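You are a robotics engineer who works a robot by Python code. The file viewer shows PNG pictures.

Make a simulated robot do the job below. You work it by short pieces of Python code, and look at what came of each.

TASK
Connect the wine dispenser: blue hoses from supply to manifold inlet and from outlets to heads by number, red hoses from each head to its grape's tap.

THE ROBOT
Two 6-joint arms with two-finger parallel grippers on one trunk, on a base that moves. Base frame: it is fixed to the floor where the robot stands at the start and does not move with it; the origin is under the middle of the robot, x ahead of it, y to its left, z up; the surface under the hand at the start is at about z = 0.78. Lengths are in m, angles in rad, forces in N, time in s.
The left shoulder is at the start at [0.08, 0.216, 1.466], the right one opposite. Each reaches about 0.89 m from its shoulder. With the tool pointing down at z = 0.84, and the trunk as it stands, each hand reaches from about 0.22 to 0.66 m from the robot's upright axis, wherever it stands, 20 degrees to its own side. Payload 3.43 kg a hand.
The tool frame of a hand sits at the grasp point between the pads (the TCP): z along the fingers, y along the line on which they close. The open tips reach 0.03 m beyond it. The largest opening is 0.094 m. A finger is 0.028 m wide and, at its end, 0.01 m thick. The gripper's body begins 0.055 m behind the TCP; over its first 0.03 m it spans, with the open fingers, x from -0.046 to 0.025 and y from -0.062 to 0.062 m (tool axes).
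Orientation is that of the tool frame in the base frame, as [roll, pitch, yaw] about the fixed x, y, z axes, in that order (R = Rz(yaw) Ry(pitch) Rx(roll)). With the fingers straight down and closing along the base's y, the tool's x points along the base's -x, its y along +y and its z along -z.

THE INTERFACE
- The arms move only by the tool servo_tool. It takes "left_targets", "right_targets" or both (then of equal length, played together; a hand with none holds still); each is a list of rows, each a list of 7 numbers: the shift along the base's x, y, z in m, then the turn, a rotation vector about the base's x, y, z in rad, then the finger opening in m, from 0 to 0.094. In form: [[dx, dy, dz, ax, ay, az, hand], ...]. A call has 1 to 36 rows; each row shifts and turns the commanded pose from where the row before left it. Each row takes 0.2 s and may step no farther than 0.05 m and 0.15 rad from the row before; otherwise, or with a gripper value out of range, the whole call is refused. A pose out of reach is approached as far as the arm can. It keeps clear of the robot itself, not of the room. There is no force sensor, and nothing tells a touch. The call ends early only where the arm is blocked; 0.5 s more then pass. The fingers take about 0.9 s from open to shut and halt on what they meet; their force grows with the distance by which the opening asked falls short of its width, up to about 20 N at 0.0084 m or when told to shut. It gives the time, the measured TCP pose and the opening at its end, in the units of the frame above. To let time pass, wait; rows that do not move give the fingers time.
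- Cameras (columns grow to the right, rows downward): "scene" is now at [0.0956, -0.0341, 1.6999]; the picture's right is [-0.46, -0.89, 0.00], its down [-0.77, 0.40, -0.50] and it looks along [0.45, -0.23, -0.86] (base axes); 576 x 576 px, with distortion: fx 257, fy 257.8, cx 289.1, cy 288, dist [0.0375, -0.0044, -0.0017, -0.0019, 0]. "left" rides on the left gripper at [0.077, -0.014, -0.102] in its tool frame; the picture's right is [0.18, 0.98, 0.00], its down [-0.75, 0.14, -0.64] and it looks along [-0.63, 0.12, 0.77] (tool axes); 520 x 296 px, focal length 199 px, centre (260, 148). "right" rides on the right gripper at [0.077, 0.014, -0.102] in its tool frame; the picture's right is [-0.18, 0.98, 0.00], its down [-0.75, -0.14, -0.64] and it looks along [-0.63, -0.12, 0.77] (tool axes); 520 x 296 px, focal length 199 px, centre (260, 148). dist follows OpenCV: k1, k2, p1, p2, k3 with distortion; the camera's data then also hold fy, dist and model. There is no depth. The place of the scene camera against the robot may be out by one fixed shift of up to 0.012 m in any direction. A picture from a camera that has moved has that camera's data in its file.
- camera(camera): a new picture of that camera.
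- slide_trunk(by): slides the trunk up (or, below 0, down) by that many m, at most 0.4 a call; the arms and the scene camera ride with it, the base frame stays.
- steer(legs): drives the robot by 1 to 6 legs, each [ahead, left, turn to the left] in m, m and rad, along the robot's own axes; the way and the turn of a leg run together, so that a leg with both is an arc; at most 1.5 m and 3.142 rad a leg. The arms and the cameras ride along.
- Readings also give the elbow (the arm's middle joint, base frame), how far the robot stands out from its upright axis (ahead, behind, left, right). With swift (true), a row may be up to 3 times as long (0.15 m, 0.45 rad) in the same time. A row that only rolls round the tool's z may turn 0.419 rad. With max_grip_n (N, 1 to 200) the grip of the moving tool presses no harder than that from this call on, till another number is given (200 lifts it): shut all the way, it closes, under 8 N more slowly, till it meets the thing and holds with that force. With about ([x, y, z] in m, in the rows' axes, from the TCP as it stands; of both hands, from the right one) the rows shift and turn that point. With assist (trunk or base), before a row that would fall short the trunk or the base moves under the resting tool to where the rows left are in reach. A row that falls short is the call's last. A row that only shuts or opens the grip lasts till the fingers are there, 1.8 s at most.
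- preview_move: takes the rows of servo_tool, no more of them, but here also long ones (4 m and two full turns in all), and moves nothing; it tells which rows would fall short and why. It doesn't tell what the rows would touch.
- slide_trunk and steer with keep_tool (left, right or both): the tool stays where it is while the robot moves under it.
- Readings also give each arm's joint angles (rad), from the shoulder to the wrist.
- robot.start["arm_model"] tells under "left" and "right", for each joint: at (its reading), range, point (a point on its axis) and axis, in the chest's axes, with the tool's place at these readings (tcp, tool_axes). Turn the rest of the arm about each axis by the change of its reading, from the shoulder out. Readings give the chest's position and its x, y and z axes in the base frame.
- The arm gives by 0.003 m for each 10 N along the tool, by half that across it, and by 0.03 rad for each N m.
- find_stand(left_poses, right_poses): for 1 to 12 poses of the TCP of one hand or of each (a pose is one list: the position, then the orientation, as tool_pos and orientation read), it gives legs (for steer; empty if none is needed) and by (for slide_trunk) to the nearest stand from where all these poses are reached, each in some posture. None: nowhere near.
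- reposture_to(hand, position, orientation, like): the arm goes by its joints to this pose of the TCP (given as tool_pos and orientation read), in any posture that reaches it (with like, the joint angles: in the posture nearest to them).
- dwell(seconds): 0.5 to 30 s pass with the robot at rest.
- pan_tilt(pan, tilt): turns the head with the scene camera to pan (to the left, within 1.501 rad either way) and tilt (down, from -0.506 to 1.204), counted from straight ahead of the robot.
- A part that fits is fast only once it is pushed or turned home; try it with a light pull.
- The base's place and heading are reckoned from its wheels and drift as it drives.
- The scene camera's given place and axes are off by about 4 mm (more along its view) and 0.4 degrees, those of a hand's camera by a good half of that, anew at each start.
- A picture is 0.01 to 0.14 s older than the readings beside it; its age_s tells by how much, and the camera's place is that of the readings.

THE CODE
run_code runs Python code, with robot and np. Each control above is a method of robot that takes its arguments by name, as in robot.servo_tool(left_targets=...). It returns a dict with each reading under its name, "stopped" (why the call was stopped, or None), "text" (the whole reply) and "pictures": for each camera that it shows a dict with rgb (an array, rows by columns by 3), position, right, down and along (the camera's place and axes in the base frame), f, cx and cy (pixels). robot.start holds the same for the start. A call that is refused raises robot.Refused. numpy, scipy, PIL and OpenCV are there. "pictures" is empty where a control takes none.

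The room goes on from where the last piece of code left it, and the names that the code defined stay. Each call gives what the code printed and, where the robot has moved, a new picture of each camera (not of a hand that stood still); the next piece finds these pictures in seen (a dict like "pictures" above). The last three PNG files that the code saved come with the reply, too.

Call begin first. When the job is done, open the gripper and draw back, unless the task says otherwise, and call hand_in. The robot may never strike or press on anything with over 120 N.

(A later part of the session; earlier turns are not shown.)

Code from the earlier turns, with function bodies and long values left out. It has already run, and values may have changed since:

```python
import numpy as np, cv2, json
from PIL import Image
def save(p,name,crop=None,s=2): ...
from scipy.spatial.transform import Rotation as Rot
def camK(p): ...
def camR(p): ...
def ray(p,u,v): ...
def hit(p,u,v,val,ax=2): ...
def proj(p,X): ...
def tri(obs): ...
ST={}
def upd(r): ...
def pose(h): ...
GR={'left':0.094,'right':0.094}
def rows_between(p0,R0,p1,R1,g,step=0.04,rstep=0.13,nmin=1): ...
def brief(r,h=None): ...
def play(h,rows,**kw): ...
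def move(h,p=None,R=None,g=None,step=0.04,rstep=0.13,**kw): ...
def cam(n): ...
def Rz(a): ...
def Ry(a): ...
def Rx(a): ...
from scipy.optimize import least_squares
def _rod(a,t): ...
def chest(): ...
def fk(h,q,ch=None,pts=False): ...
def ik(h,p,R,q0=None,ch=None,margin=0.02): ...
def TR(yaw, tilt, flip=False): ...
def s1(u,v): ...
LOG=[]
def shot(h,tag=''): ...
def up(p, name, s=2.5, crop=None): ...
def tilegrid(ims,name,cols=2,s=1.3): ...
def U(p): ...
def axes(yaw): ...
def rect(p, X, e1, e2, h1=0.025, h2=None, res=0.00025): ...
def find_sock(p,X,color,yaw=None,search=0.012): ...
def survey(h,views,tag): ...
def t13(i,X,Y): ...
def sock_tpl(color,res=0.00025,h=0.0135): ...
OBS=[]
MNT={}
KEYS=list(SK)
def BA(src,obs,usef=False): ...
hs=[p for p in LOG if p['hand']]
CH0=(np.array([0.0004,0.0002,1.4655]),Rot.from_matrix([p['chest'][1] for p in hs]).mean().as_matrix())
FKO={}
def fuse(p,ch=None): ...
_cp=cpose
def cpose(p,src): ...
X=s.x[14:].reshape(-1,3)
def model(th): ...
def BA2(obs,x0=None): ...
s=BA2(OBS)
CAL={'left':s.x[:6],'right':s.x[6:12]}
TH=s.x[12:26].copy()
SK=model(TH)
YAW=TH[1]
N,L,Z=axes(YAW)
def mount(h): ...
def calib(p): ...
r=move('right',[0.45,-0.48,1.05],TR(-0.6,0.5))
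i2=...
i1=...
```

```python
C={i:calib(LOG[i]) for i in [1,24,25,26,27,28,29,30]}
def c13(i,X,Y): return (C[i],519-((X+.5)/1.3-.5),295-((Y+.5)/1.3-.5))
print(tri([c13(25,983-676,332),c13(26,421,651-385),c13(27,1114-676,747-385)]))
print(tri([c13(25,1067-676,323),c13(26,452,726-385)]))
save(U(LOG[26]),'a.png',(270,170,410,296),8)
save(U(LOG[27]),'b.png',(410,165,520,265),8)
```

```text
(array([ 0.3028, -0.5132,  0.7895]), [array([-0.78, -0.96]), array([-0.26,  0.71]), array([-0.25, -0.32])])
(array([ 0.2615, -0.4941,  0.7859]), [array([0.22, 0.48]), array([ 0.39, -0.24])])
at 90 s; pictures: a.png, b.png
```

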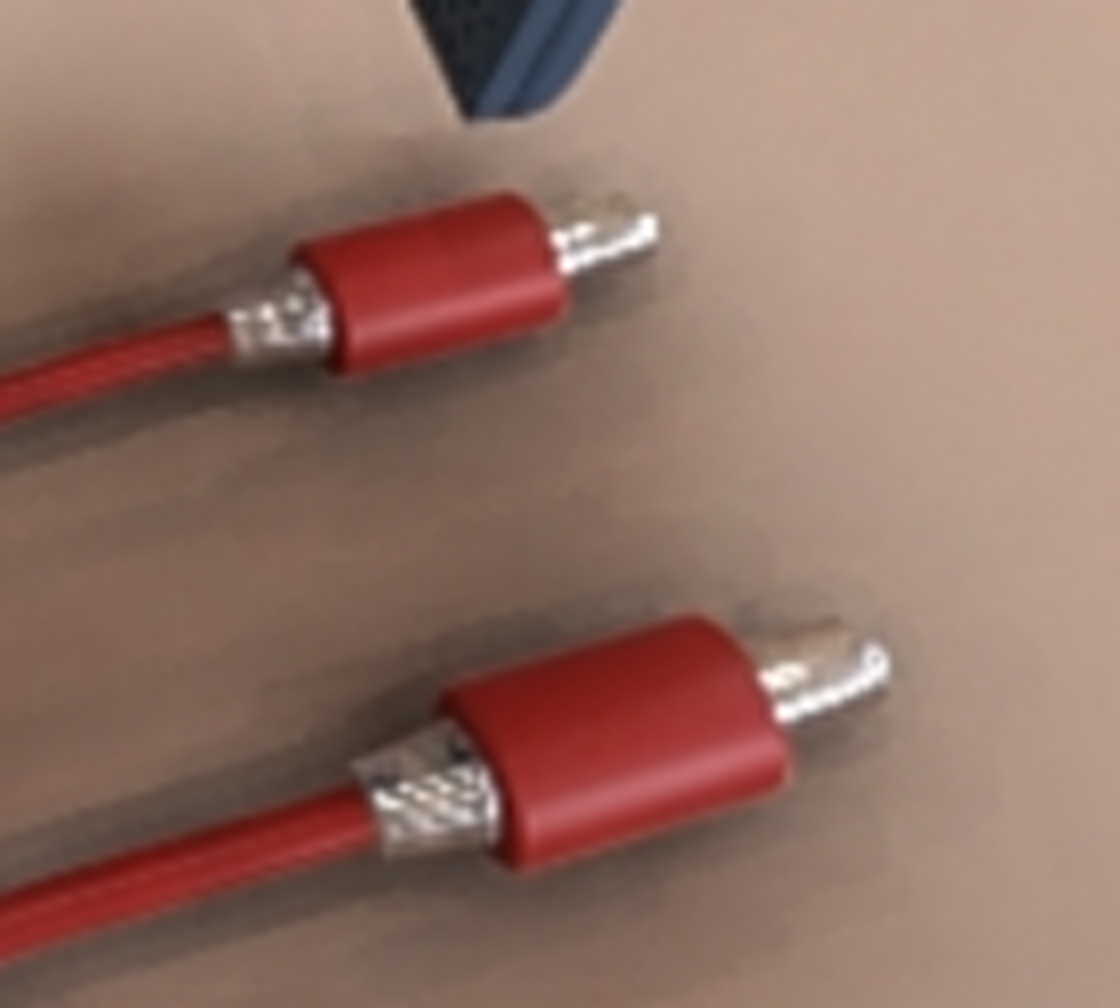

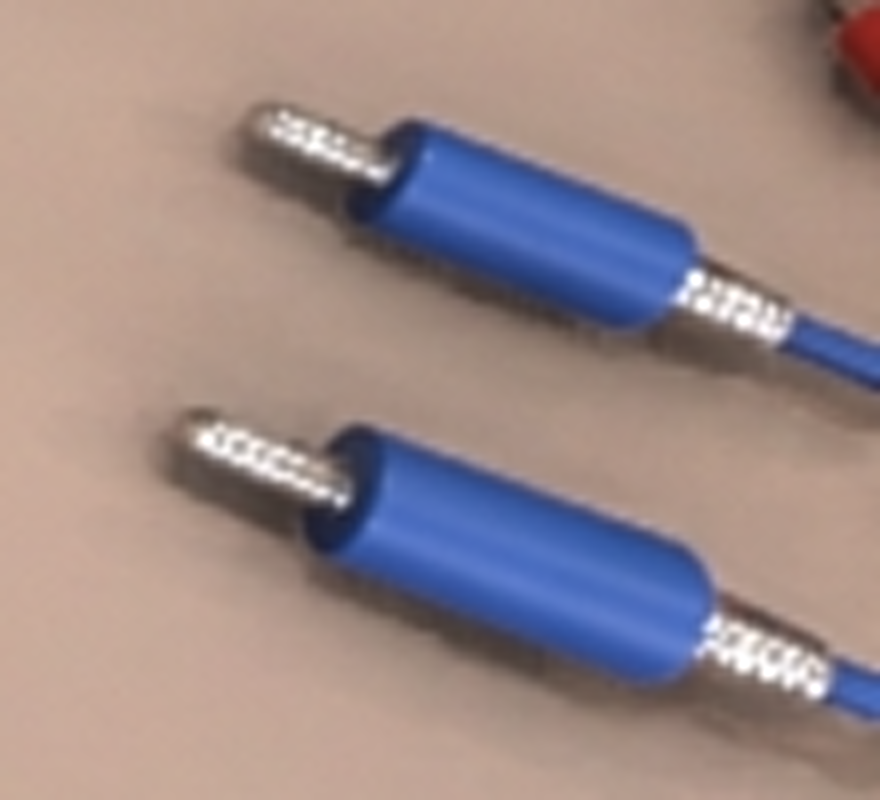

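```python
from scipy.spatial import ConvexHull
from scipy.ndimage import map_coordinates, gaussian_filter1d
DIM={'r':dict(r=0.008,L=0.030,tr=0.004,tl=0.017),'b':dict(r=0.008,L=0.030,tr=0.0033,tl=0.017)}
def dirv(yaw,pit): return np.array([np.cos(yaw)*np.cos(pit),np.sin(yaw)*np.cos(pit),np.sin(pit)])
def perp(a):
    e=np.cross(a,[0,0,1.]) if abs(a[2])<0.9 else np.cross(a,[1.,0,0]); e/=np.linalg.norm(e); return e,np.cross(a,e)
_T=np.linspace(0,2*np.pi,40,endpoint=False)
def circ(c,a,r):
    e,f=perp(a); return c+r*(np.cos(_T)[:,None]*e+np.sin(_T)[:,None]*f)
def hull(p,c,a,r,Lb,b=0.0007):
    P=np.vstack([circ(c+a*s,a,q) for s,q in[(-Lb/2,r-b),(-Lb/2+b,r),(Lb/2-b,r),(Lb/2,r-b)]])
    uv=proj(p,P); H=ConvexHull(uv); return uv[H.vertices],H.equations
def score(p,col):
    im=p['rgb'].astype(np.float32)
    R,G,B=im[...,0],im[...,1],im[...,2]
    if col=='r': return (R-1.15*G-0.15*B)/(0.35*(R+G+B)/3+60)
    return (B-0.6*R-0.6*G)/(0.35*(R+G+B)/3+60)
def edge_pts(p,col,c,a,r,Lb,w,sc=None,minc=0.15):
    sc=score(p,col) if sc is None else sc
    V,E=hull(p,c,a,r,Lb); V2=np.vstack([V,V[:1]]); d=np.r_[0,np.cumsum(np.linalg.norm(np.diff(V2,axis=0),axis=1))]
    s=np.arange(0,d[-1],1.0); P=np.stack([np.interp(s,d,V2[:,0]),np.interp(s,d,V2[:,1])],1)
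    n=E[np.argmax(P@E[:,:2].T+E[:,2],1),:2]
    keep=np.ones(len(P),bool)
    for sg,rr in[(1,0.0048),(-1,0.0062)]:
        e=c+sg*a*Lb/2
        if sg*a@(p['position']-e)>-0.01:
            Q=proj(p,np.vstack([circ(e,a,rr),circ(e+sg*a*0.03,a,rr)])); H=ConvexHull(Q).equations
            keep&=np.max(P@H[:,:2].T+H[:,2],1)>0.7
    Hh,Ww=sc.shape; keep&=(P[:,0]>2)&(P[:,0]<Ww-3)&(P[:,1]>2)&(P[:,1]<Hh-3)
    P=P[keep];n=n[keep]
    if len(P)==0: return np.zeros((0,2))
    t=np.arange(-w-1,w+1.01,0.25); G=P[:,None,:]+t[None,:,None]*n[:,None,:]
    v=map_coordinates(sc,[G[...,1],G[...,0]],order=1,mode='nearest')
    g=-gaussian_filter1d(v,2.5,axis=1,order=1)*4; out=[]
    for k in range(len(P)):
        gg=g[k,4:-4]*np.exp(-0.5*(t[4:-4]/(1.5*w))**2); j=int(np.argmax(gg))+4
        if g[k,j]<minc*0.4 or j<=4 or j>=len(t)-5: continue
        den=g[k,j-1]-2*g[k,j]+g[k,j+1]; dj=np.clip((g[k,j-1]-g[k,j+1])/(2*den),-1,1) if den<0 else 0
        out.append(P[k]+n[k]*(t[j]+0.25*dj))
    return np.array(out).reshape(-1,2)
def fit_plug(ps,col,c,yaw,pit=0.,prior=None,fitdim=False,ws=(6,4,2.5,1.5)):
    D=DIM[col]; x=np.r_[c,yaw,pit,D['r'],D['L']]; scs=[score(p,col) for p in ps]
    for w in ws:
        pts=[edge_pts(p,col,x[:3],dirv(x[3],x[4]),x[5],x[6],w,sc) for p,sc in zip(ps,scs)]
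        def res(y):
            o=[]
            for p,P in zip(ps,pts):
                if len(P)==0: continue
                V,E=hull(p,y[:3],dirv(y[3],y[4]),y[5],y[6]); o.append(np.max(P@E[:,:2].T+E[:,2],1))
            pr=[(y[5]-D['r'])/(0.002 if fitdim else 1e-6),(y[6]-D['L'])/(0.004 if fitdim else 1e-6)]
            return np.r_[np.concatenate(o),pr,prior(y) if prior else []]
        s=least_squares(res,x,loss='cauchy',f_scale=max(0.4,w/5),x_scale=[.001,.001,.001,.03,.03,.0005,.001],diff_step=None,max_nfev=30); x=s.x
    n=sum(len(P) for P in pts)
    return dict(c=x[:3],yaw=x[3],pit=x[4],a=dirv(x[3],x[4]),r=x[5],L=x[6],col=col,n=n,med=float(np.median(np.abs(s.fun[:n]))),pts=pts)
def overlay(p,F,half=38,s=6,extra=None,pts=None,ctr=None):
    Fs=F if isinstance(F,list) else [F]
    uv=proj(p,Fs[0]['c']+Fs[0]['a']*0.005 if ctr is None else ctr); x0,y0=int(uv[0])-half,int(uv[1])-half
    im=cv2.copyMakeBorder(np.ascontiguousarray(p['rgb']),300,300,300,300,cv2.BORDER_CONSTANT)[y0+300:y0+300+2*half,x0+300:x0+300+2*half]
    im=cv2.resize(im,None,fx=s,fy=s,interpolation=cv2.INTER_CUBIC)
    T=lambda q:np.round(((np.atleast_2d(q)-[x0,y0]+.5)*s-.5)*8).astype(np.int32)
    for F in Fs:
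        D=DIM[F['col']]
        V,E=hull(p,F['c'],F['a'],F['r'],F['L']); cv2.polylines(im,[T(V)],True,(0,255,0),1,cv2.LINE_AA,3)
        e=F['c']+F['a']*F['L']/2
        Q=proj(p,np.vstack([circ(e,F['a'],D['tr']),circ(e+F['a']*(D['tl']-0.002),F['a'],D['tr']),circ(e+F['a']*D['tl'],F['a'],D['tr']-0.0015)])); cv2.polylines(im,[T(Q[ConvexHull(Q).vertices])],True,(255,255,0),1,cv2.LINE_AA,3)
    if pts is not None:
        for q in T(pts): cv2.circle(im,tuple(map(int,q)),8,(255,0,255),-1,cv2.LINE_AA,3)
    for P in (extra or []): cv2.polylines(im,[T(proj(p,P))],True,(0,255,255),1,cv2.LINE_AA,3)
    return im[::-1,::-1] if p.get('hand') else im
def pf(F): print('c',F['c'],'yaw %.3f pit %.3f r %.4f L %.4f n %d med %.2f'%(F['yaw'],F['pit'],F['r'],F['L'],F['n'],F['med']))
ps=[C[i] for i in[1,25,26,27]]
Fa=fit_plug(ps,'r',[0.3028,-0.5132,0.788],-1.9,fitdim=True); pf(Fa)
Fb=fit_plug(ps[:3],'r',[0.2615,-0.4941,0.788],-1.8,fitdim=True); pf(Fb)
c=hit(*c13(27,1295-676,636-385),0.788); Fc=fit_plug([C[1],C[24],C[27]],'b',c,1.4,fitdim=True); pf(Fc)
c=hit(*c13(27,1293-676,688-385),0.788); Fd=fit_plug([C[1],C[24],C[25],C[27]],'b',c,1.4,fitdim=True); pf(Fd)
tilegrid([overlay(p,Fa) for p in ps[:3]]+[overlay(p,Fd) for p in [C[1],C[25],C[27]]],'a.png',3,1)
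```

```text
c [ 0.304  -0.5136  0.7849] yaw -1.918 pit 0.037 r 0.0073 L 0.0274 n 359 med 0.27
c [ 0.2632 -0.4917  0.7856] yaw -1.919 pit 0.045 r 0.0073 L 0.0300 n 291 med 0.26
c [ 0.4584 -0.5817  0.7873] yaw 1.651 pit 0.006 r 0.0071 L 0.0257 n 207 med 0.12
c [ 0.4068 -0.5836  0.788 ] yaw 1.709 pit -0.078 r 0.0073 L 0.0250 n 321 med 0.14
at 90 s; pictures: a.png
```

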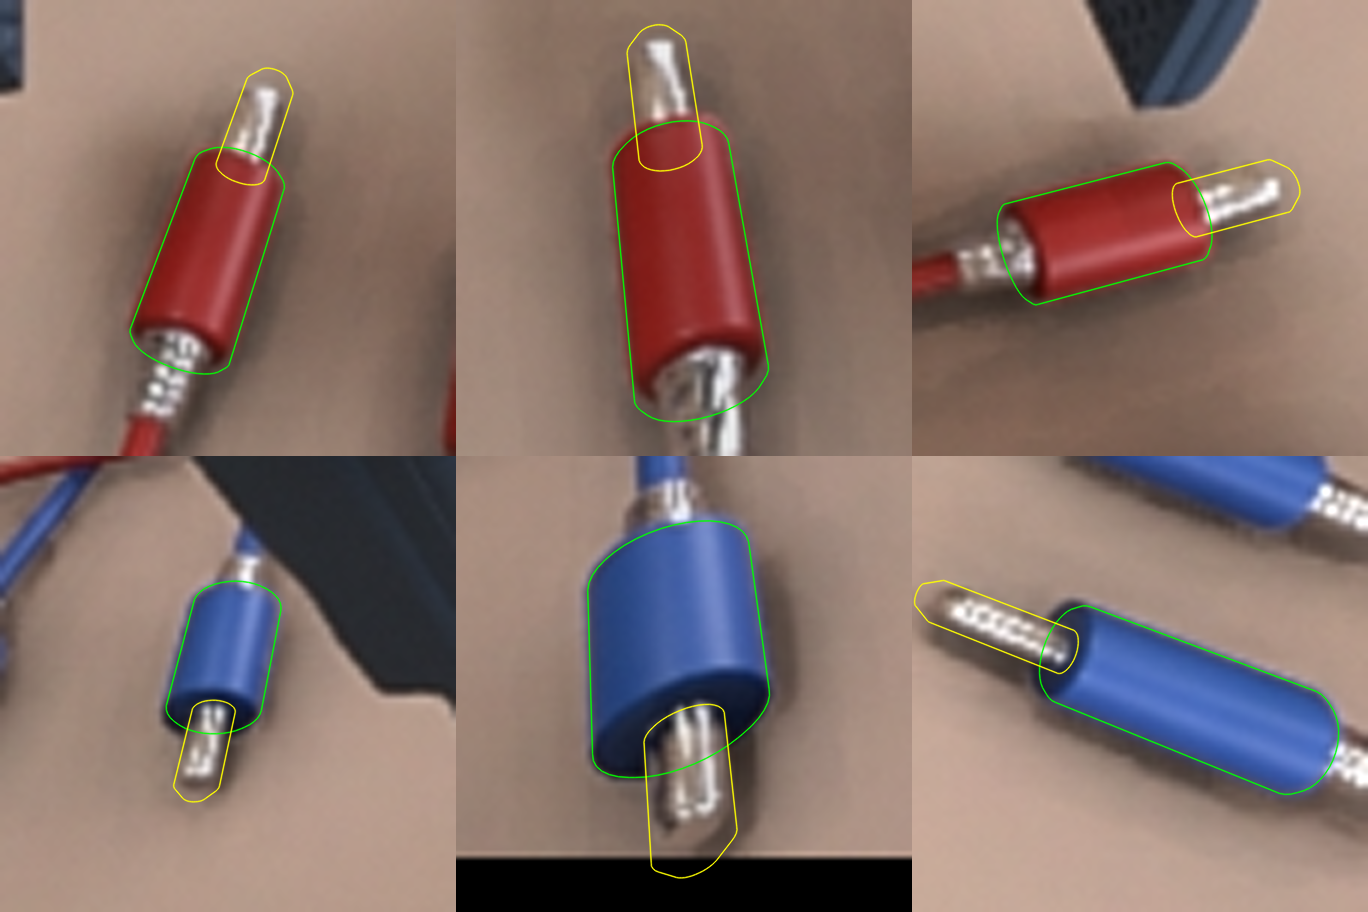

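```python
def toolcam(p):
    t,Rm=mount(p['hand']); q=dict(p); q.update(position=t,right=Rm[:,0],down=Rm[:,1],along=Rm[:,2]); return q
ims=[]
for i,sg in [(8,1),(8,-1),(26,1),(26,-1)]:
    im=rect(toolcam(LOG[i]),[0,sg*0.047,0],np.array([1.,0,0]),np.array([0,0,1.]),0.03,0.045,0.0002).copy()
    im=np.clip(im.astype(float)*1.5,0,255).astype(np.uint8)
    for k in range(-3,4): cv2.line(im,(150+50*k,0),(150+50*k,450),(0,255,0) if k else (255,0,0),1)
    for k in range(-4,5): cv2.line(im,(0,225+50*k),(300,225+50*k),(0,255,0) if k else (255,0,0),1)
    ims.append(im)
tilegrid(ims,'a.png',4,1.15)
```

```text
at 90 s; pictures: a.png
```

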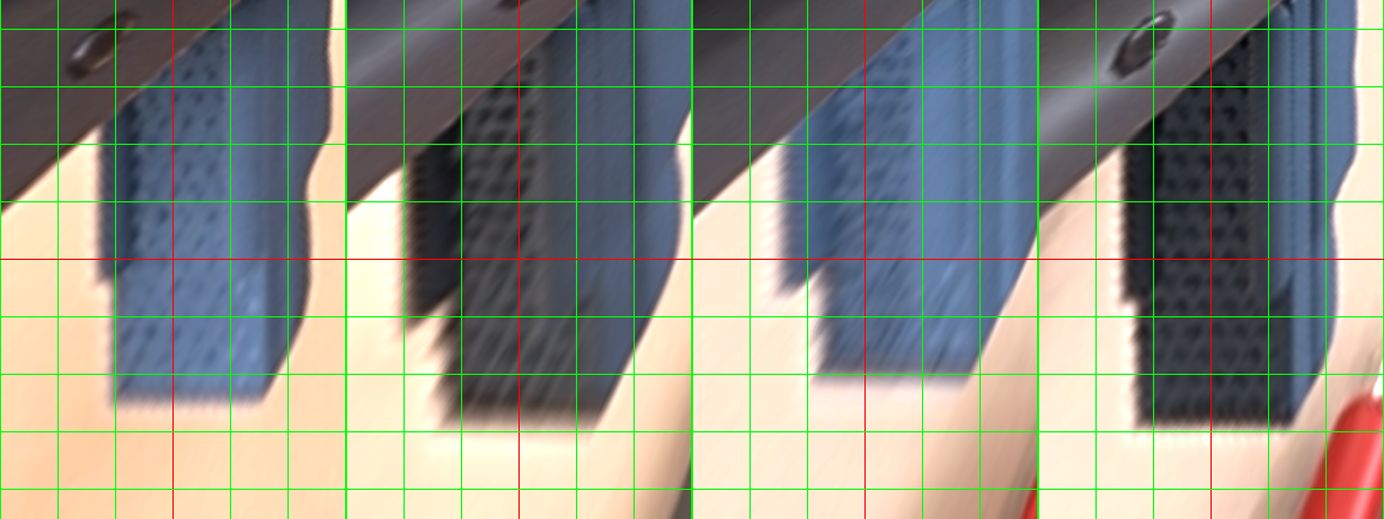

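```python
# set the cameras' sideways offsets from the symmetry of the pads
for h,y in [('left',-0.0143),('right',0.0169)]:
    t,Rm=mount(h); CAL[h]=CAL[h].copy(); CAL[h][:3]+=MNT[h][1].T@np.array([0,y-t[1],0])
r=move('right',[0.33,-0.50,0.95],TR(-0.3,0.3))
i1=survey('left',[([0.50,-0.02,0.87],TR(-0.2,-0.15)),([0.45,-0.13,0.87],TR(-0.5,-0.15)),([0.47,-0.08,0.87],TR(-1.5,-0.3)),([0.50,0.0,0.87],TR(1.2,-0.3)),([0.47,-0.12,0.87],TR(1.2,-0.3)),([0.47,-0.02,0.94],TR(1.2,-0.5))],'pile')
tilegrid([U(LOG[i]) for i in i1[:2]],'a.png',1,2.4);tilegrid([U(LOG[i]) for i in i1[2:4]],'b.png',1,2.4);tilegrid([U(LOG[i]) for i in i1[4:]],'c.png',1,2.4)
```

```text
31 [ 0.4987 -0.0241  0.8651] [-0.501, 0.506, 0.0, 0.869, 0.051, -1.524, 0.297]
32 [ 0.4508 -0.1298  0.8707] [-0.737, 0.614, 0.0, 0.698, 0.031, -1.457, 0.227]
33 [ 0.4695 -0.0786  0.8761] [-0.733, 0.578, 0.0, 0.757, -0.204, -1.552, -0.744]
34 [0.5    0.0006 0.8683] [-0.342, 0.353, 0.0, 1.103, 0.304, -1.468, 1.508]
35 [ 0.4714 -0.1216  0.8701] [-0.595, 0.456, 0.0, 0.948, 0.3, -1.344, 1.735]
36 [ 0.4696 -0.0171  0.9407] [-0.318, 0.258, 0.0, 1.415, 0.51, -1.682, 1.58]
at 107 s; pictures: scene, right, left, a.png, b.png, c.png
```

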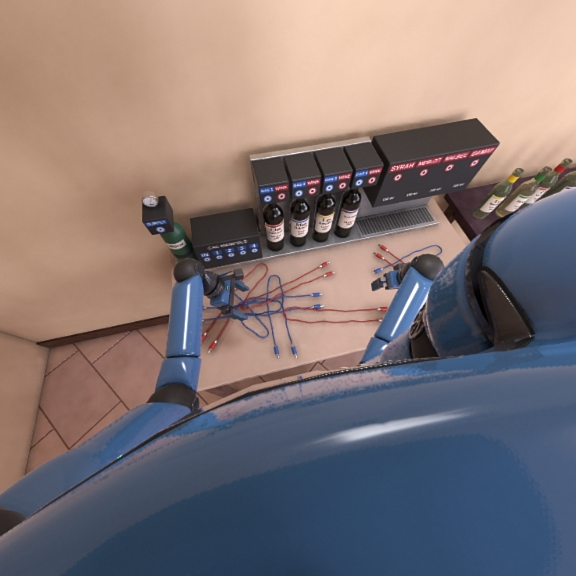

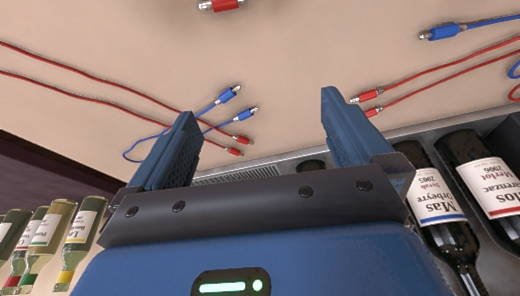

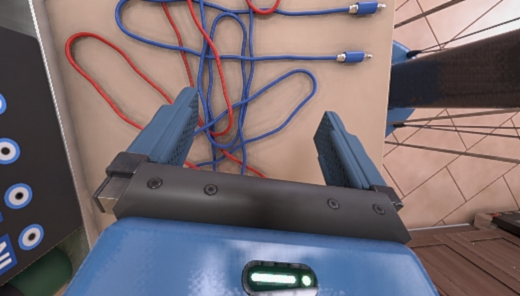

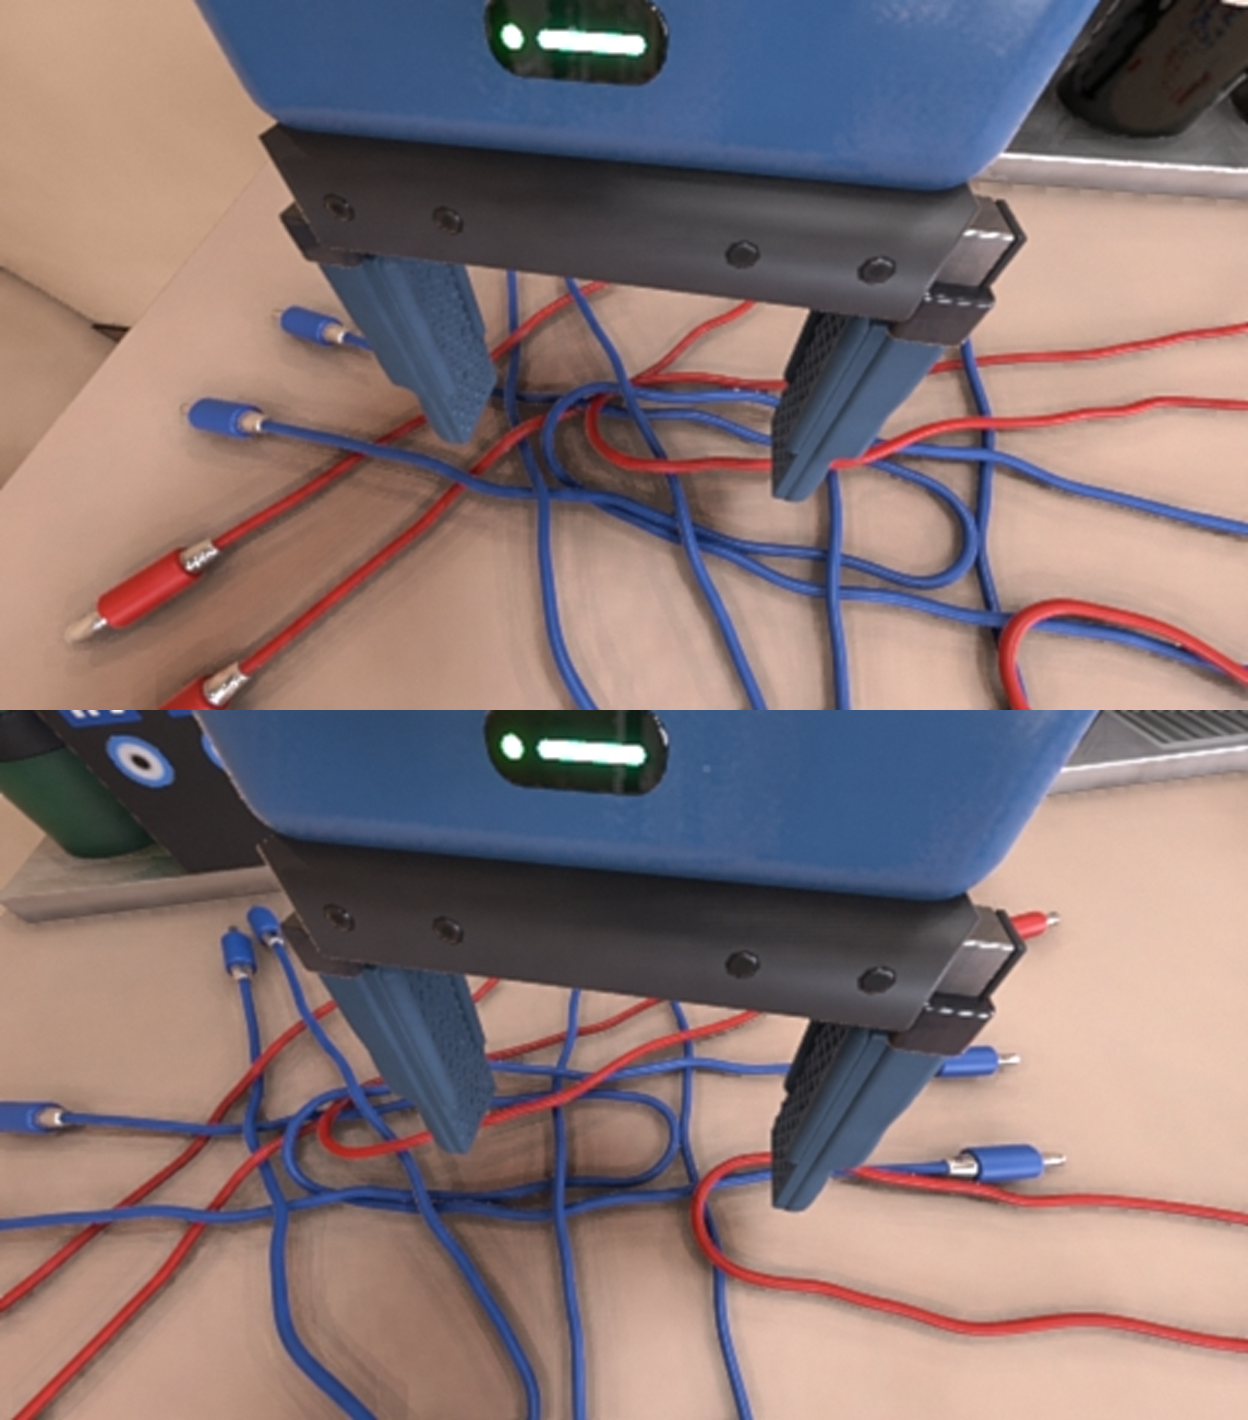

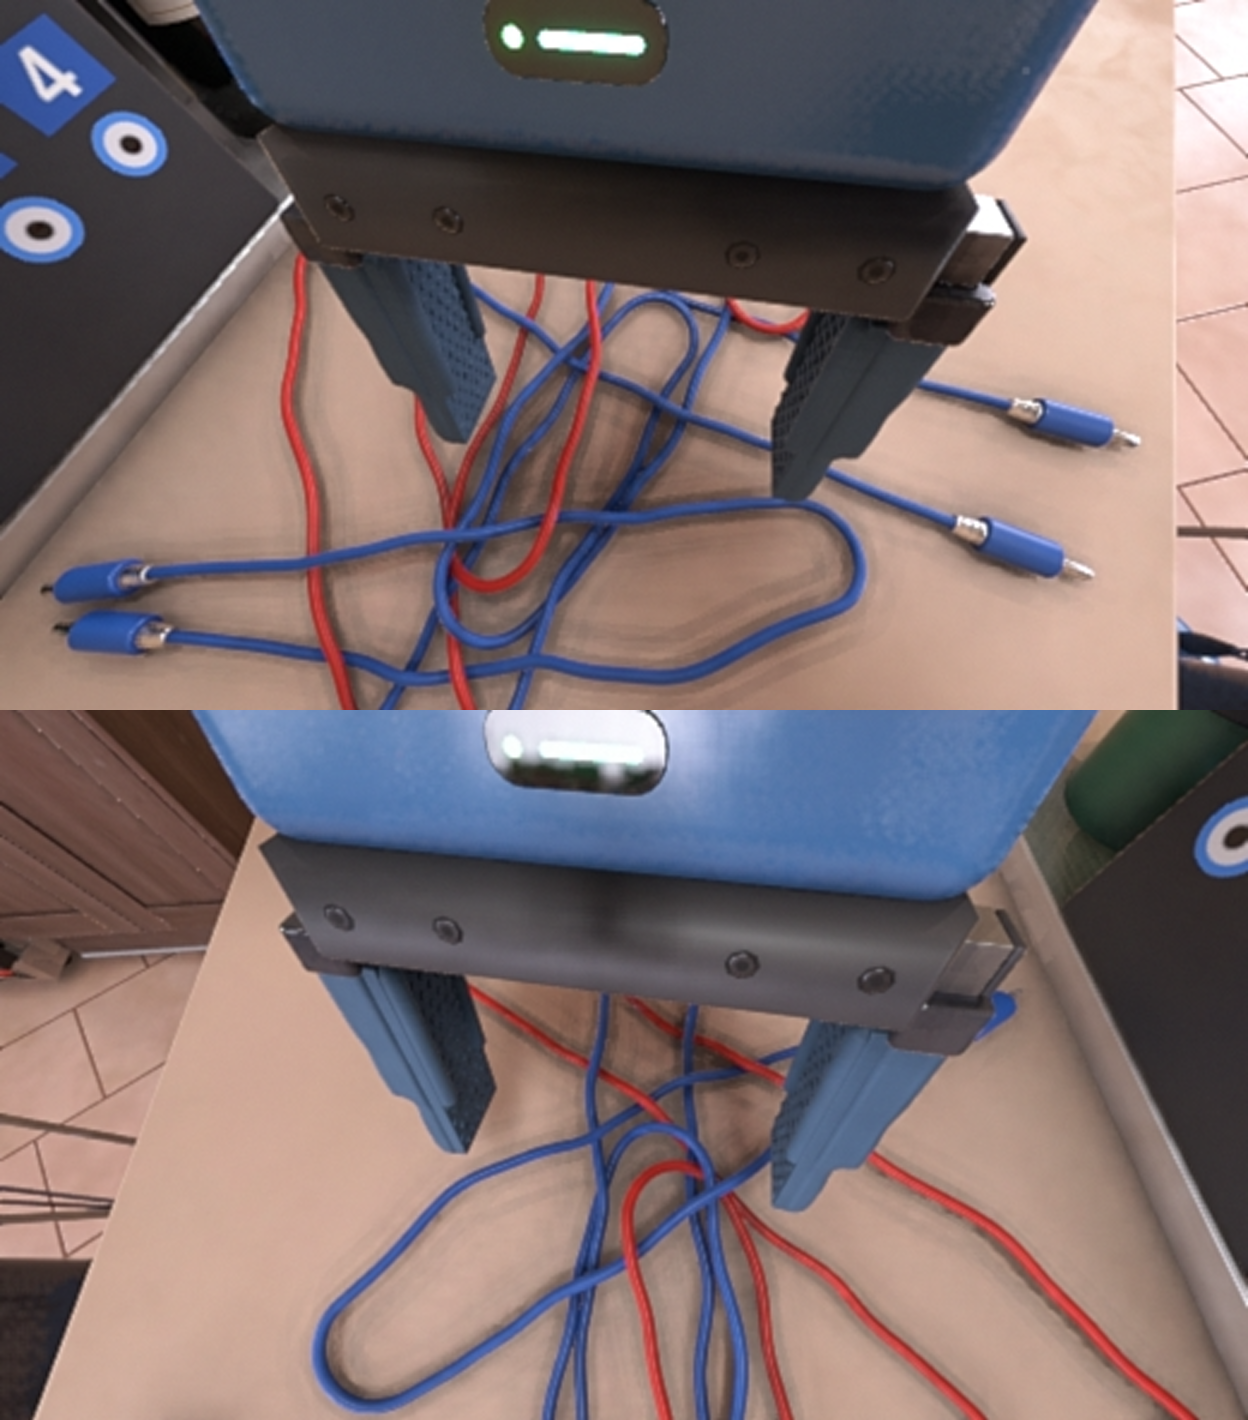

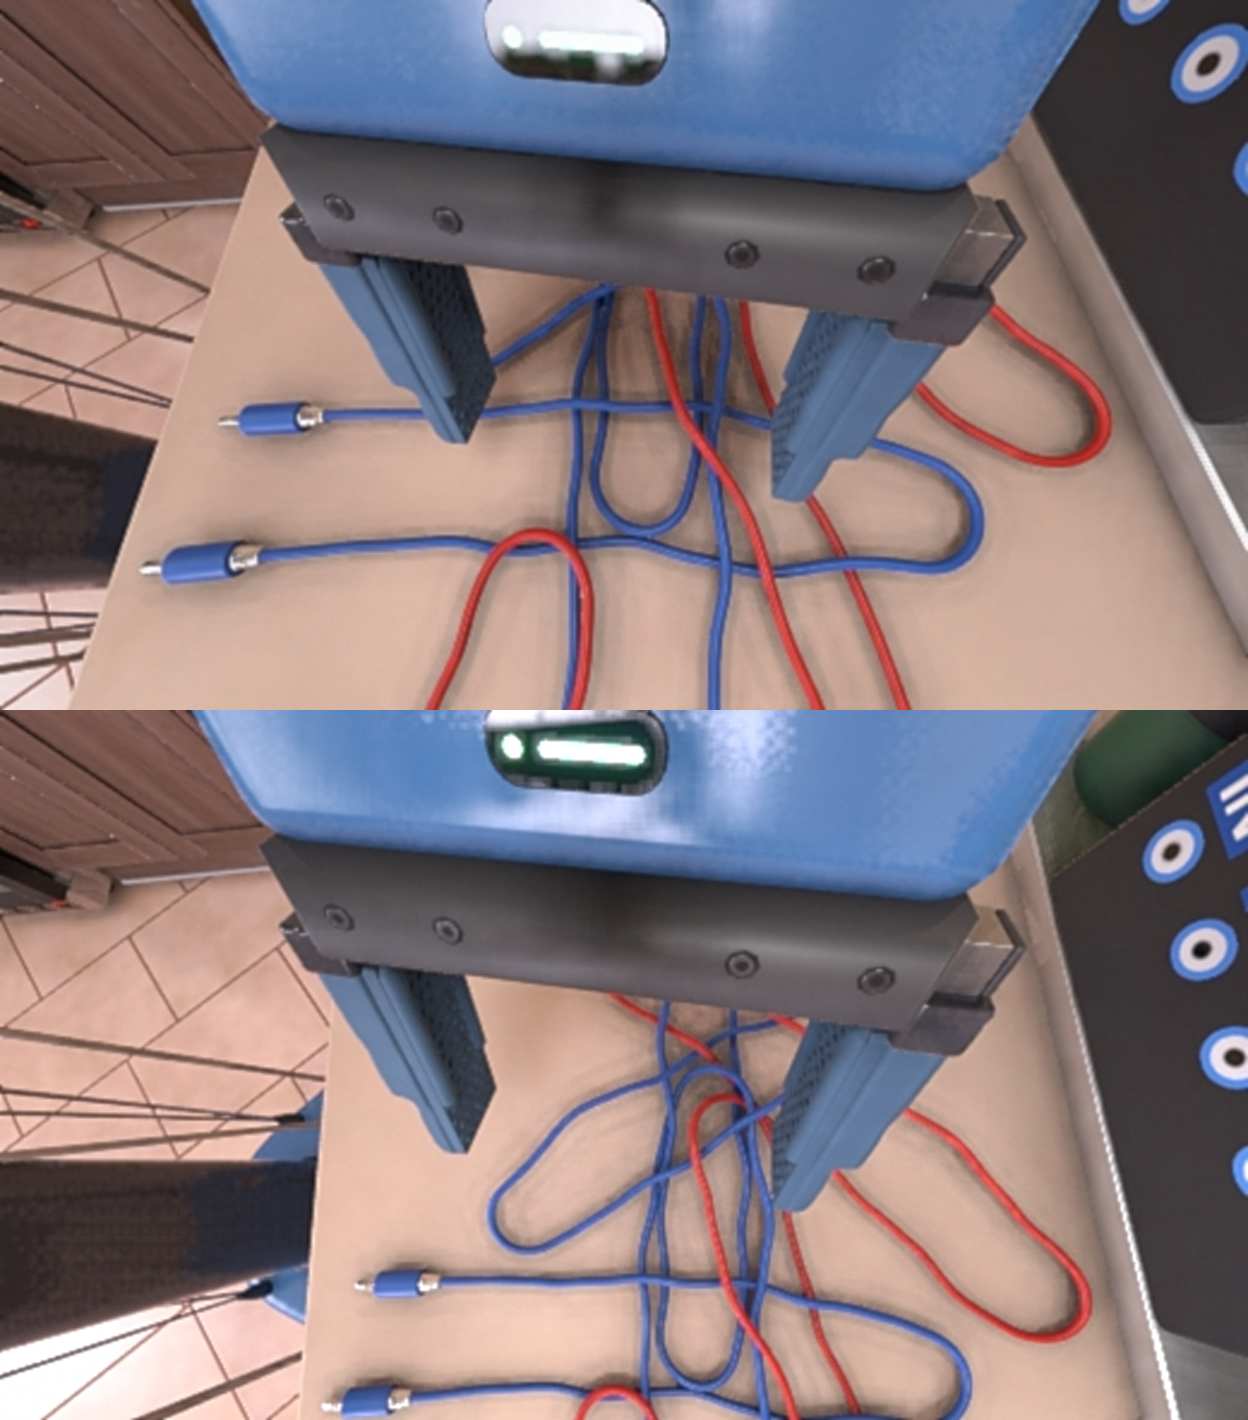

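```python
def plen(pts):
    P=np.array([hit(*s1(u,v),0.785) for u,v in pts]); return np.linalg.norm(np.diff(P,axis=0),axis=1).sum()
print('A',plen([(326,502),(365,545),(425,602),(455,630),(475,665),(462,682),(410,650),(385,620),(345,560),(320,518)]))
print('B',plen([(270,594),(360,592),(430,572),(495,568),(516,590),(500,606),(420,614),(330,622),(260,635)]))
print('C',plen([(500,722),(480,650),(472,560),(478,505),(492,496),(510,510),(520,600),(532,660),(552,722)]))
print('D',plen([(620,553),(530,558),(430,568),(390,580),(378,600),(400,615),(470,612),(540,597),(622,590)]))
print('E',plen([(800,483),(880,443),(950,410),(985,408),(995,425),(965,445),(900,472),(822,513)]))
print('r1',plen([(275,690),(330,610),(400,510),(450,464),(468,468),(465,495),(410,560),(370,605),(308,710)]))
print('r2',plen([(642,463),(540,515),(450,555),(400,575),(390,590),(410,597),(480,570),(560,527),(657,491)]))
print('r3',plen([(820,596),(700,602),(580,595),(535,593),(519,610),(535,630),(620,637),(750,632),(825,630)]))
# box outlines in the socket plane
c3=calib(LOG[3]); X=SK['M2']
im=rect(c3,X+Z*0.02,-L,-Z,0.16,0.11,0.0005).copy()
for k in range(-5,6): cv2.line(im,(0,260+40*k),(640,260+40*k),(0,255,0) if k else (255,0,0),1)
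c8=calib(LOG[8]); im2=rect(c8,SK['SUP']+Z*0.02,-L,-Z,0.16,0.11,0.0005).copy()
for k in range(-5,6): cv2.line(im2,(0,260+40*k),(640,260+40*k),(0,255,0) if k else (255,0,0),1)
c17=calib(LOG[21]); im3=rect(c17,SK['W4']+Z*0.02,-L,-Z,0.16,0.11,0.0005).copy()
for k in range(-5,6): cv2.line(im3,(0,260+40*k),(640,260+40*k),(0,255,0) if k else (255,0,0),1)
tilegrid([im,im2,im3],'a.png',3,0.7)
r=move('left',[0.45,0.10,1.0],TR(0.3,0.3)); r=move('left',[0.40,0.40,1.05],TR(0.3,0.5))
r=move('right',[0.30,-0.72,1.05],TR(-0.6,0.5))
def topmap(p,name,z=0.785,l0=-0.27,n0=0.47,hl=0.68,hn=0.30,res=0.001):
    im=rect(p,N*n0+L*l0+Z*z,-L,-N,hl,hn,res).copy()
    for v in np.arange(-1.0,0.6,0.1):
        x=int(round((l0+hl-v)/res))
        if 0<=x<im.shape[1]: cv2.line(im,(x,0),(x,8),(255,255,0),1); cv2.putText(im,'%.1f'%v,(x-14,22),0,0.45,(255,255,0),1)
    for v in np.arange(0.1,0.9,0.1):
        y=int(round((n0+hn-v)/res))
        if 0<=y<im.shape[0]: cv2.line(im,(0,y),(8,y),(255,255,0),1); cv2.putText(im,'%.1f'%v,(10,y+4),0,0.45,(255,255,0),1)
    Image.fromarray(im).save(name)
def W(n,l,z): return N*n+L*l+Z*z
def M(x,y,z=0.787): return W(0.77-y*0.001,0.41-x*0.001,z)
S=shot('scene'); topmap(S,'b.png')
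```

```text
A 0.6411739634349976
B 0.6581518496916878
C 0.6442891082644402
D 0.6515689458161275
E 0.6413490199772157
r1 0.7843961049004039
r2 0.777973219451036
r3 0.7887414065445625
at 114 s; pictures: scene, right, left, a.png, b.png
```

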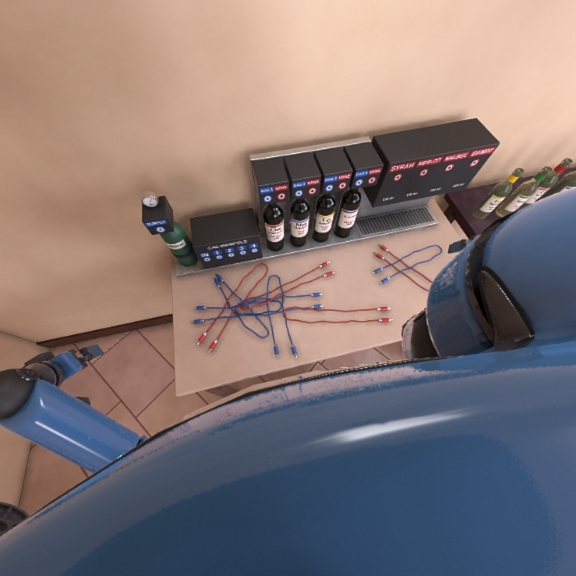

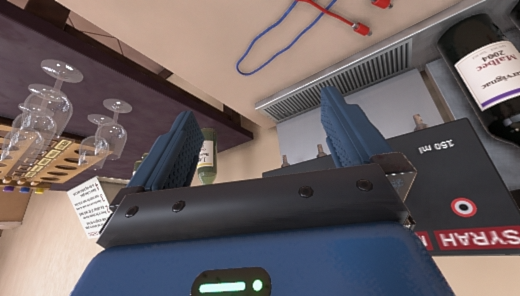

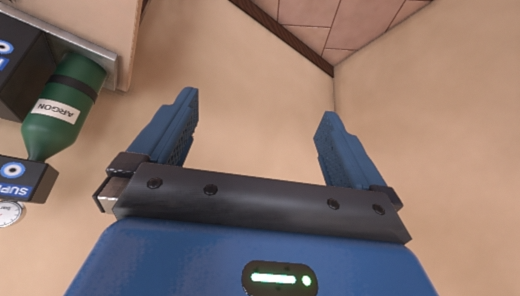

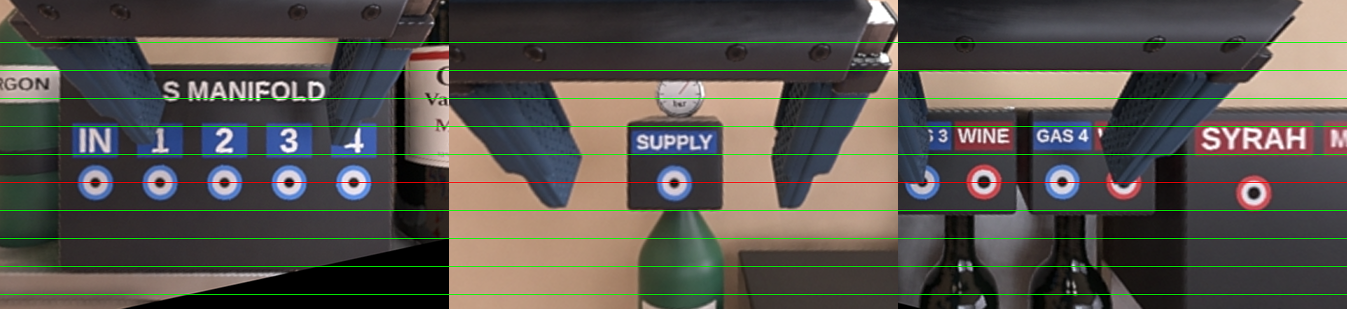

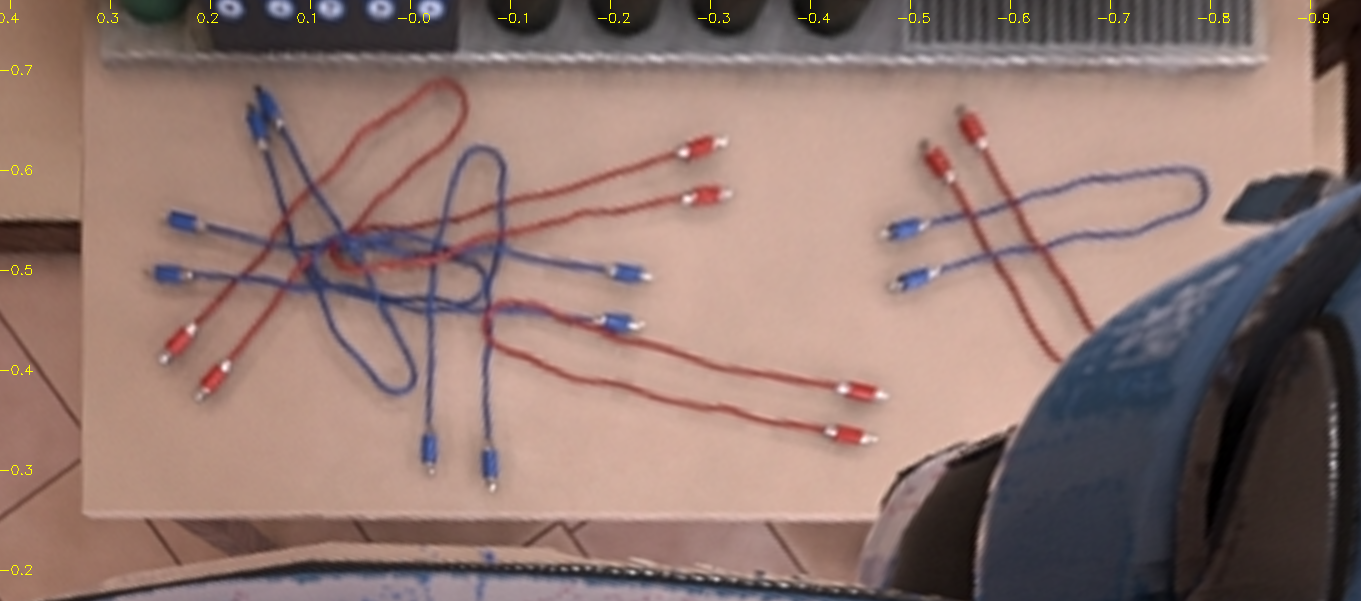

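```python
r=move('right',[0.30,-0.85,1.05],TR(-1.2,1.0)); brief(r,'right')
a=shot('right'); up(a,'a.png',2.5)
save(U(LOG[13]),'b.png',(170,120,470,270),4)
r=move('right',[0.28,-0.70,1.05],TR(-0.6,0.5))
```

```text
right [ 0.3005 -0.8474  1.0501] [-3.139  1.004  1.94 ] w 0.0941 q [1.244, 0.407, 0.0, 1.325, 0.051, -0.731, -0.061]
t 115.5 stopped None
at 118 s; pictures: scene, right, a.png, b.png
```

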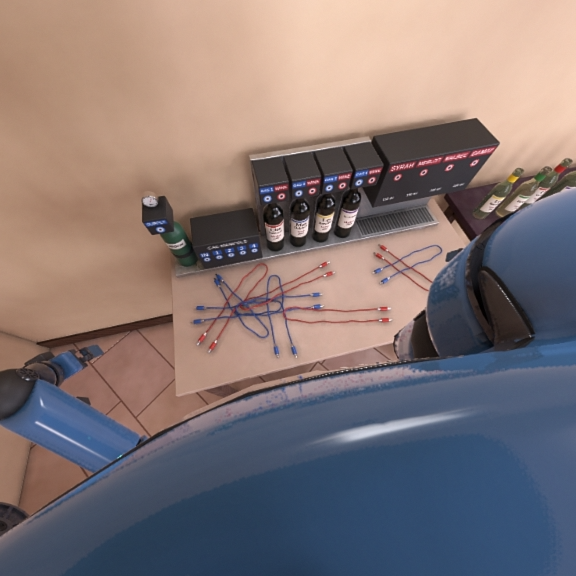

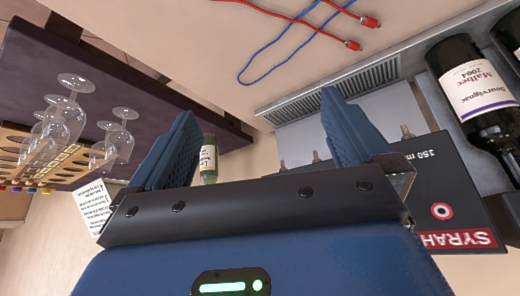

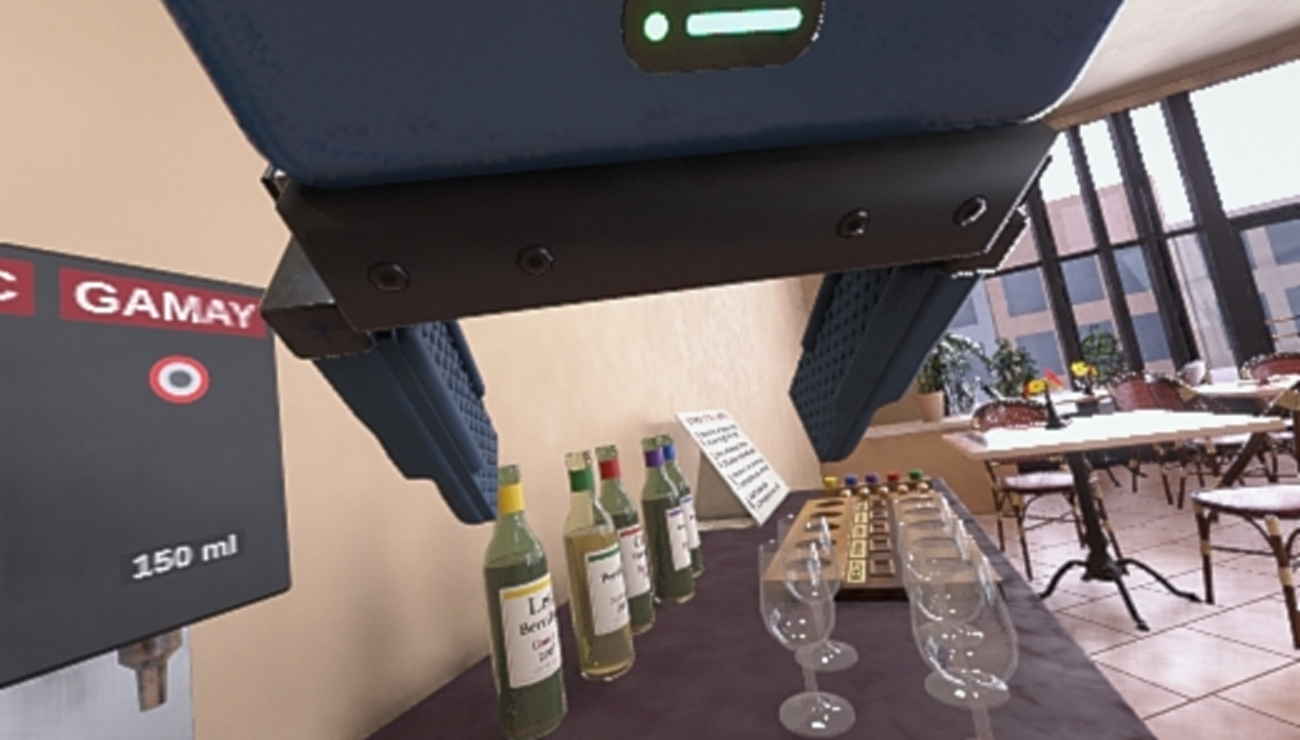

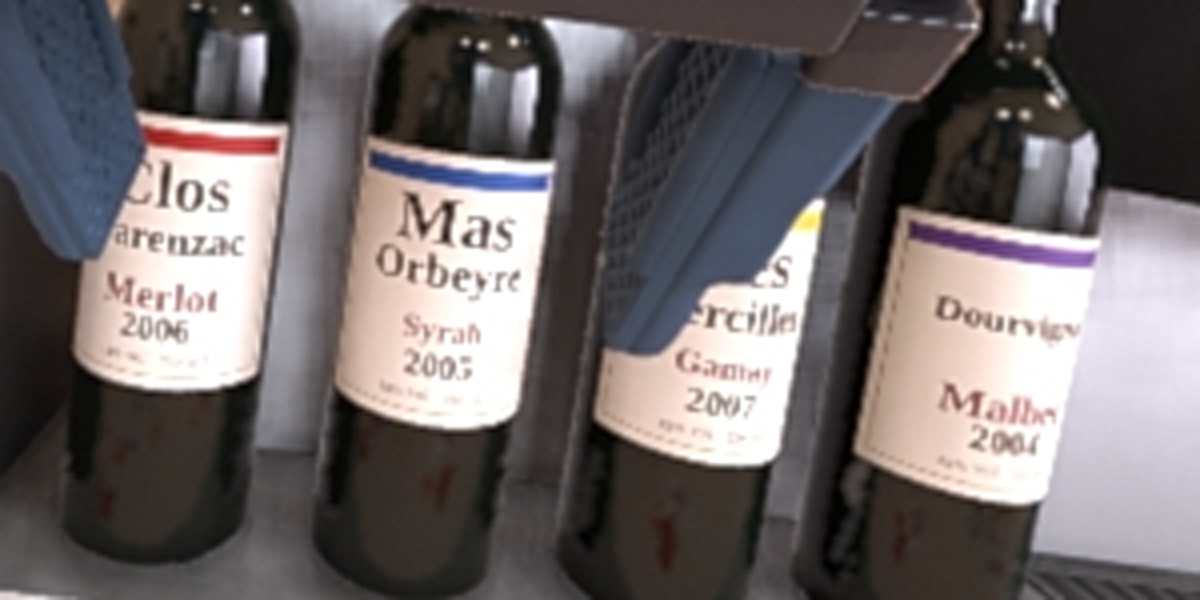

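```python
DIM={'r':dict(r=0.0073,L=0.0278,tr=0.0037,tl=0.015),'b':dict(r=0.0073,L=0.0266,tr=0.003,tl=0.015)}
CHL={'key':None,'p':[],'R':[]}
def upd(r):
    for k,v in r.items():
        if k!='pictures': ST[k]=v
    if 'chest position' in r:
        key=(tuple(r['robot x, y, heading']),); c,Cm=chest()
        if key!=CHL['key'] or (CHL['p'] and (np.linalg.norm(c-np.mean(CHL['p'],0))>0.0035 or abs(r['trunk travel left (down, up)'][0]-CHL['tt'])>0.0015)):
            CHL.update(key=key,p=[],R=[],tt=r['trunk travel left (down, up)'][0])
        if not CHL['p'] or not np.allclose(c,CHL['p'][-1]): CHL['p'].append(c); CHL['R'].append(Cm)
    return r
def chm(): return np.mean(CHL['p'],0),Rot.from_matrix(CHL['R']).mean().as_matrix()
CHL.update(key=(tuple(ST['robot x, y, heading']),),p=[p['chest'][0] for p in LOG],R=[p['chest'][1] for p in LOG],tt=ST['trunk travel left (down, up)'][0])
_shot=shot
def look(h,tag=''):
    p=_shot(h,tag); p['ch']=chm(); return calib(p) if h!='scene' else p
def fpose(h):
    p,R=pose(h); fp,fR=fk(h,ST[h+'_joint angles'],chm())
    return (p+fp+FKO[h][0])/2,Rot.from_matrix([R,fR@Rot.from_rotvec(FKO[h][1]).as_matrix()]).mean().as_matrix()
def wait(s=0.5): return upd(robot.dwell(seconds=s))
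def warn(r):
    t=[l for l in r['text'].split('\n') if any(w in l for w in('reach','short','block','stop','back'))]
    if t: print('!!',t)
    return bool(t) or bool(r['stopped'])
def step(h,dp=(0,0,0),rv=(0,0,0),n=None,g=None,sz=0.04,**kw):
    if g is not None: GR[h]=g
    dp=np.array(dp,float); rv=np.array(rv,float)
    n=n or int(max(1,np.ceil(np.linalg.norm(dp)/sz),np.ceil(np.linalg.norm(rv)/0.13)))
    r=play(h,[list(map(float,list(dp/n)+list(rv/n)+[GR[h]]))]*n,**kw); warn(r); return r
def go(h,p=None,R=None,g=None,sz=0.04,rs=0.13,check=True,**kw):
    p0,R0=fpose(h); p=p0 if p is None else np.array(p,float); R=R0 if R is None else R
    if g is not None: GR[h]=g
    rows=rows_between(p0,R0,p,R,GR[h],sz,rs)
    if check:
        q=np.array(ST[h+'_joint angles']); pp=p0.copy(); RR=R0.copy()
        for k,row in enumerate(rows):
            pp=pp+row[:3]; RR=Rot.from_rotvec(row[3:6]).as_matrix()@RR
            q,e=ik(h,pp,RR,q,chm(),margin=0.0)
            if e>0.001: raise RuntimeError('unreachable row %d/%d e=%.4f q=%s'%(k,len(rows),e,q))
    r=play(h,rows,**kw)
    if warn(r): raise RuntimeError('move fell short')
    return wait(0.5)
def yaw_of(h):
    R=fpose(h)[1]; y=R[:,1]; return np.arctan2(y[1],y[0])-np.pi/2
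def grip(h,g,**kw):
    GR[h]=g; r=play(h,[[0,0,0,0,0,0,g]],**kw); return wait(0.5)[h+'_gripper_width']
TILT=0.3; ZP=0.7868
FR=np.array([-0.0115,0,0.0262]); BK=np.array([0.0155,0,0.0262])
def grasp_pose(F,tilt=None,marg=0.003,clear=0.0008):
    tilt=TILT if tilt is None else tilt
    R=TR(F['yaw'],tilt); hd=dirv(F['yaw'],0)
    p=F['c']+hd*(F['L']/2-marg-hd@(R@FR)); p[2]=ZP-0.0073+clear-(R@BK)[2]
    return p,R
def coarse(p,col,c,yaw,rng=0.015,dy=0.5):
    sc=score(p,col); best=None
    u=np.linspace(-0.011,0.011,5); inn=np.array([(a,b) for a in u for b in(-0.005,0,0.005)])
    out=np.array([(a,b) for a in u for b in(-0.0125,0.0125)]+[(s*0.024,b) for s in(-1,1) for b in(-0.006,0.006)])
    g=np.arange(-rng,rng+1e-9,0.0015); G=np.array([(a,b,0) for a in g for b in g])+np.array([c[0],c[1],ZP])
    for y in yaw+np.arange(-dy,dy+1e-6,0.1):
        n,l,z=axes(y); v=[]
        for Q in(inn,out):
            P=(G[:,None,:]+Q[None,:,:1]*n+Q[None,:,1:]*l).reshape(-1,3); uv=proj(p,P)
            v.append(np.clip(map_coordinates(sc,[uv[:,1],uv[:,0]],order=1,mode='nearest'),-0.1,0.45).reshape(len(G),-1).mean(1))
        t=v[0]-v[1]; k=t.argmax()
        if best is None or t[k]>best[0]: best=(t[k],G[k],y)
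    return best
def table_fit(p,col,c,yaw,rng=0.015,dy=0.5):
    t,c,y=coarse(p,col,c,yaw,rng,dy)
    return fit_plug([p],col,c,y,0.,prior=lambda x:[(x[2]-ZP)/0.0003,x[4]/0.02],ws=(4,2.5,1.5))
def hover(h,col,c,yaw,up_=0.05,g=0.036,tilt=None,rng=0.015,dy=0.5):
    F=dict(c=np.array(c),yaw=yaw,L=0.027); p,R=grasp_pose(F,tilt)
    go(h,p+Z*up_,R,g); a=look(h); F=table_fit(a,col,c,yaw,rng,dy); pf(F); return F,a
go('right',W(0.38,-0.45,0.92),TR(-1.3,0.3))
F,a=hover('right','r',M(858,391),YAW-1.75)
Image.fromarray(overlay(a,F,60,5)).save('a.png'); print(fpose('right')[0],grasp_pose(F)[0])
```

```text
c [ 0.303  -0.5127  0.7868] yaw -1.912 pit -0.002 r 0.0073 L 0.0278 n 70 med 0.10
[ 0.3084 -0.4945  0.8581] [ 0.3056 -0.5053  0.8099]
at 122 s; pictures: scene, right, a.png
```

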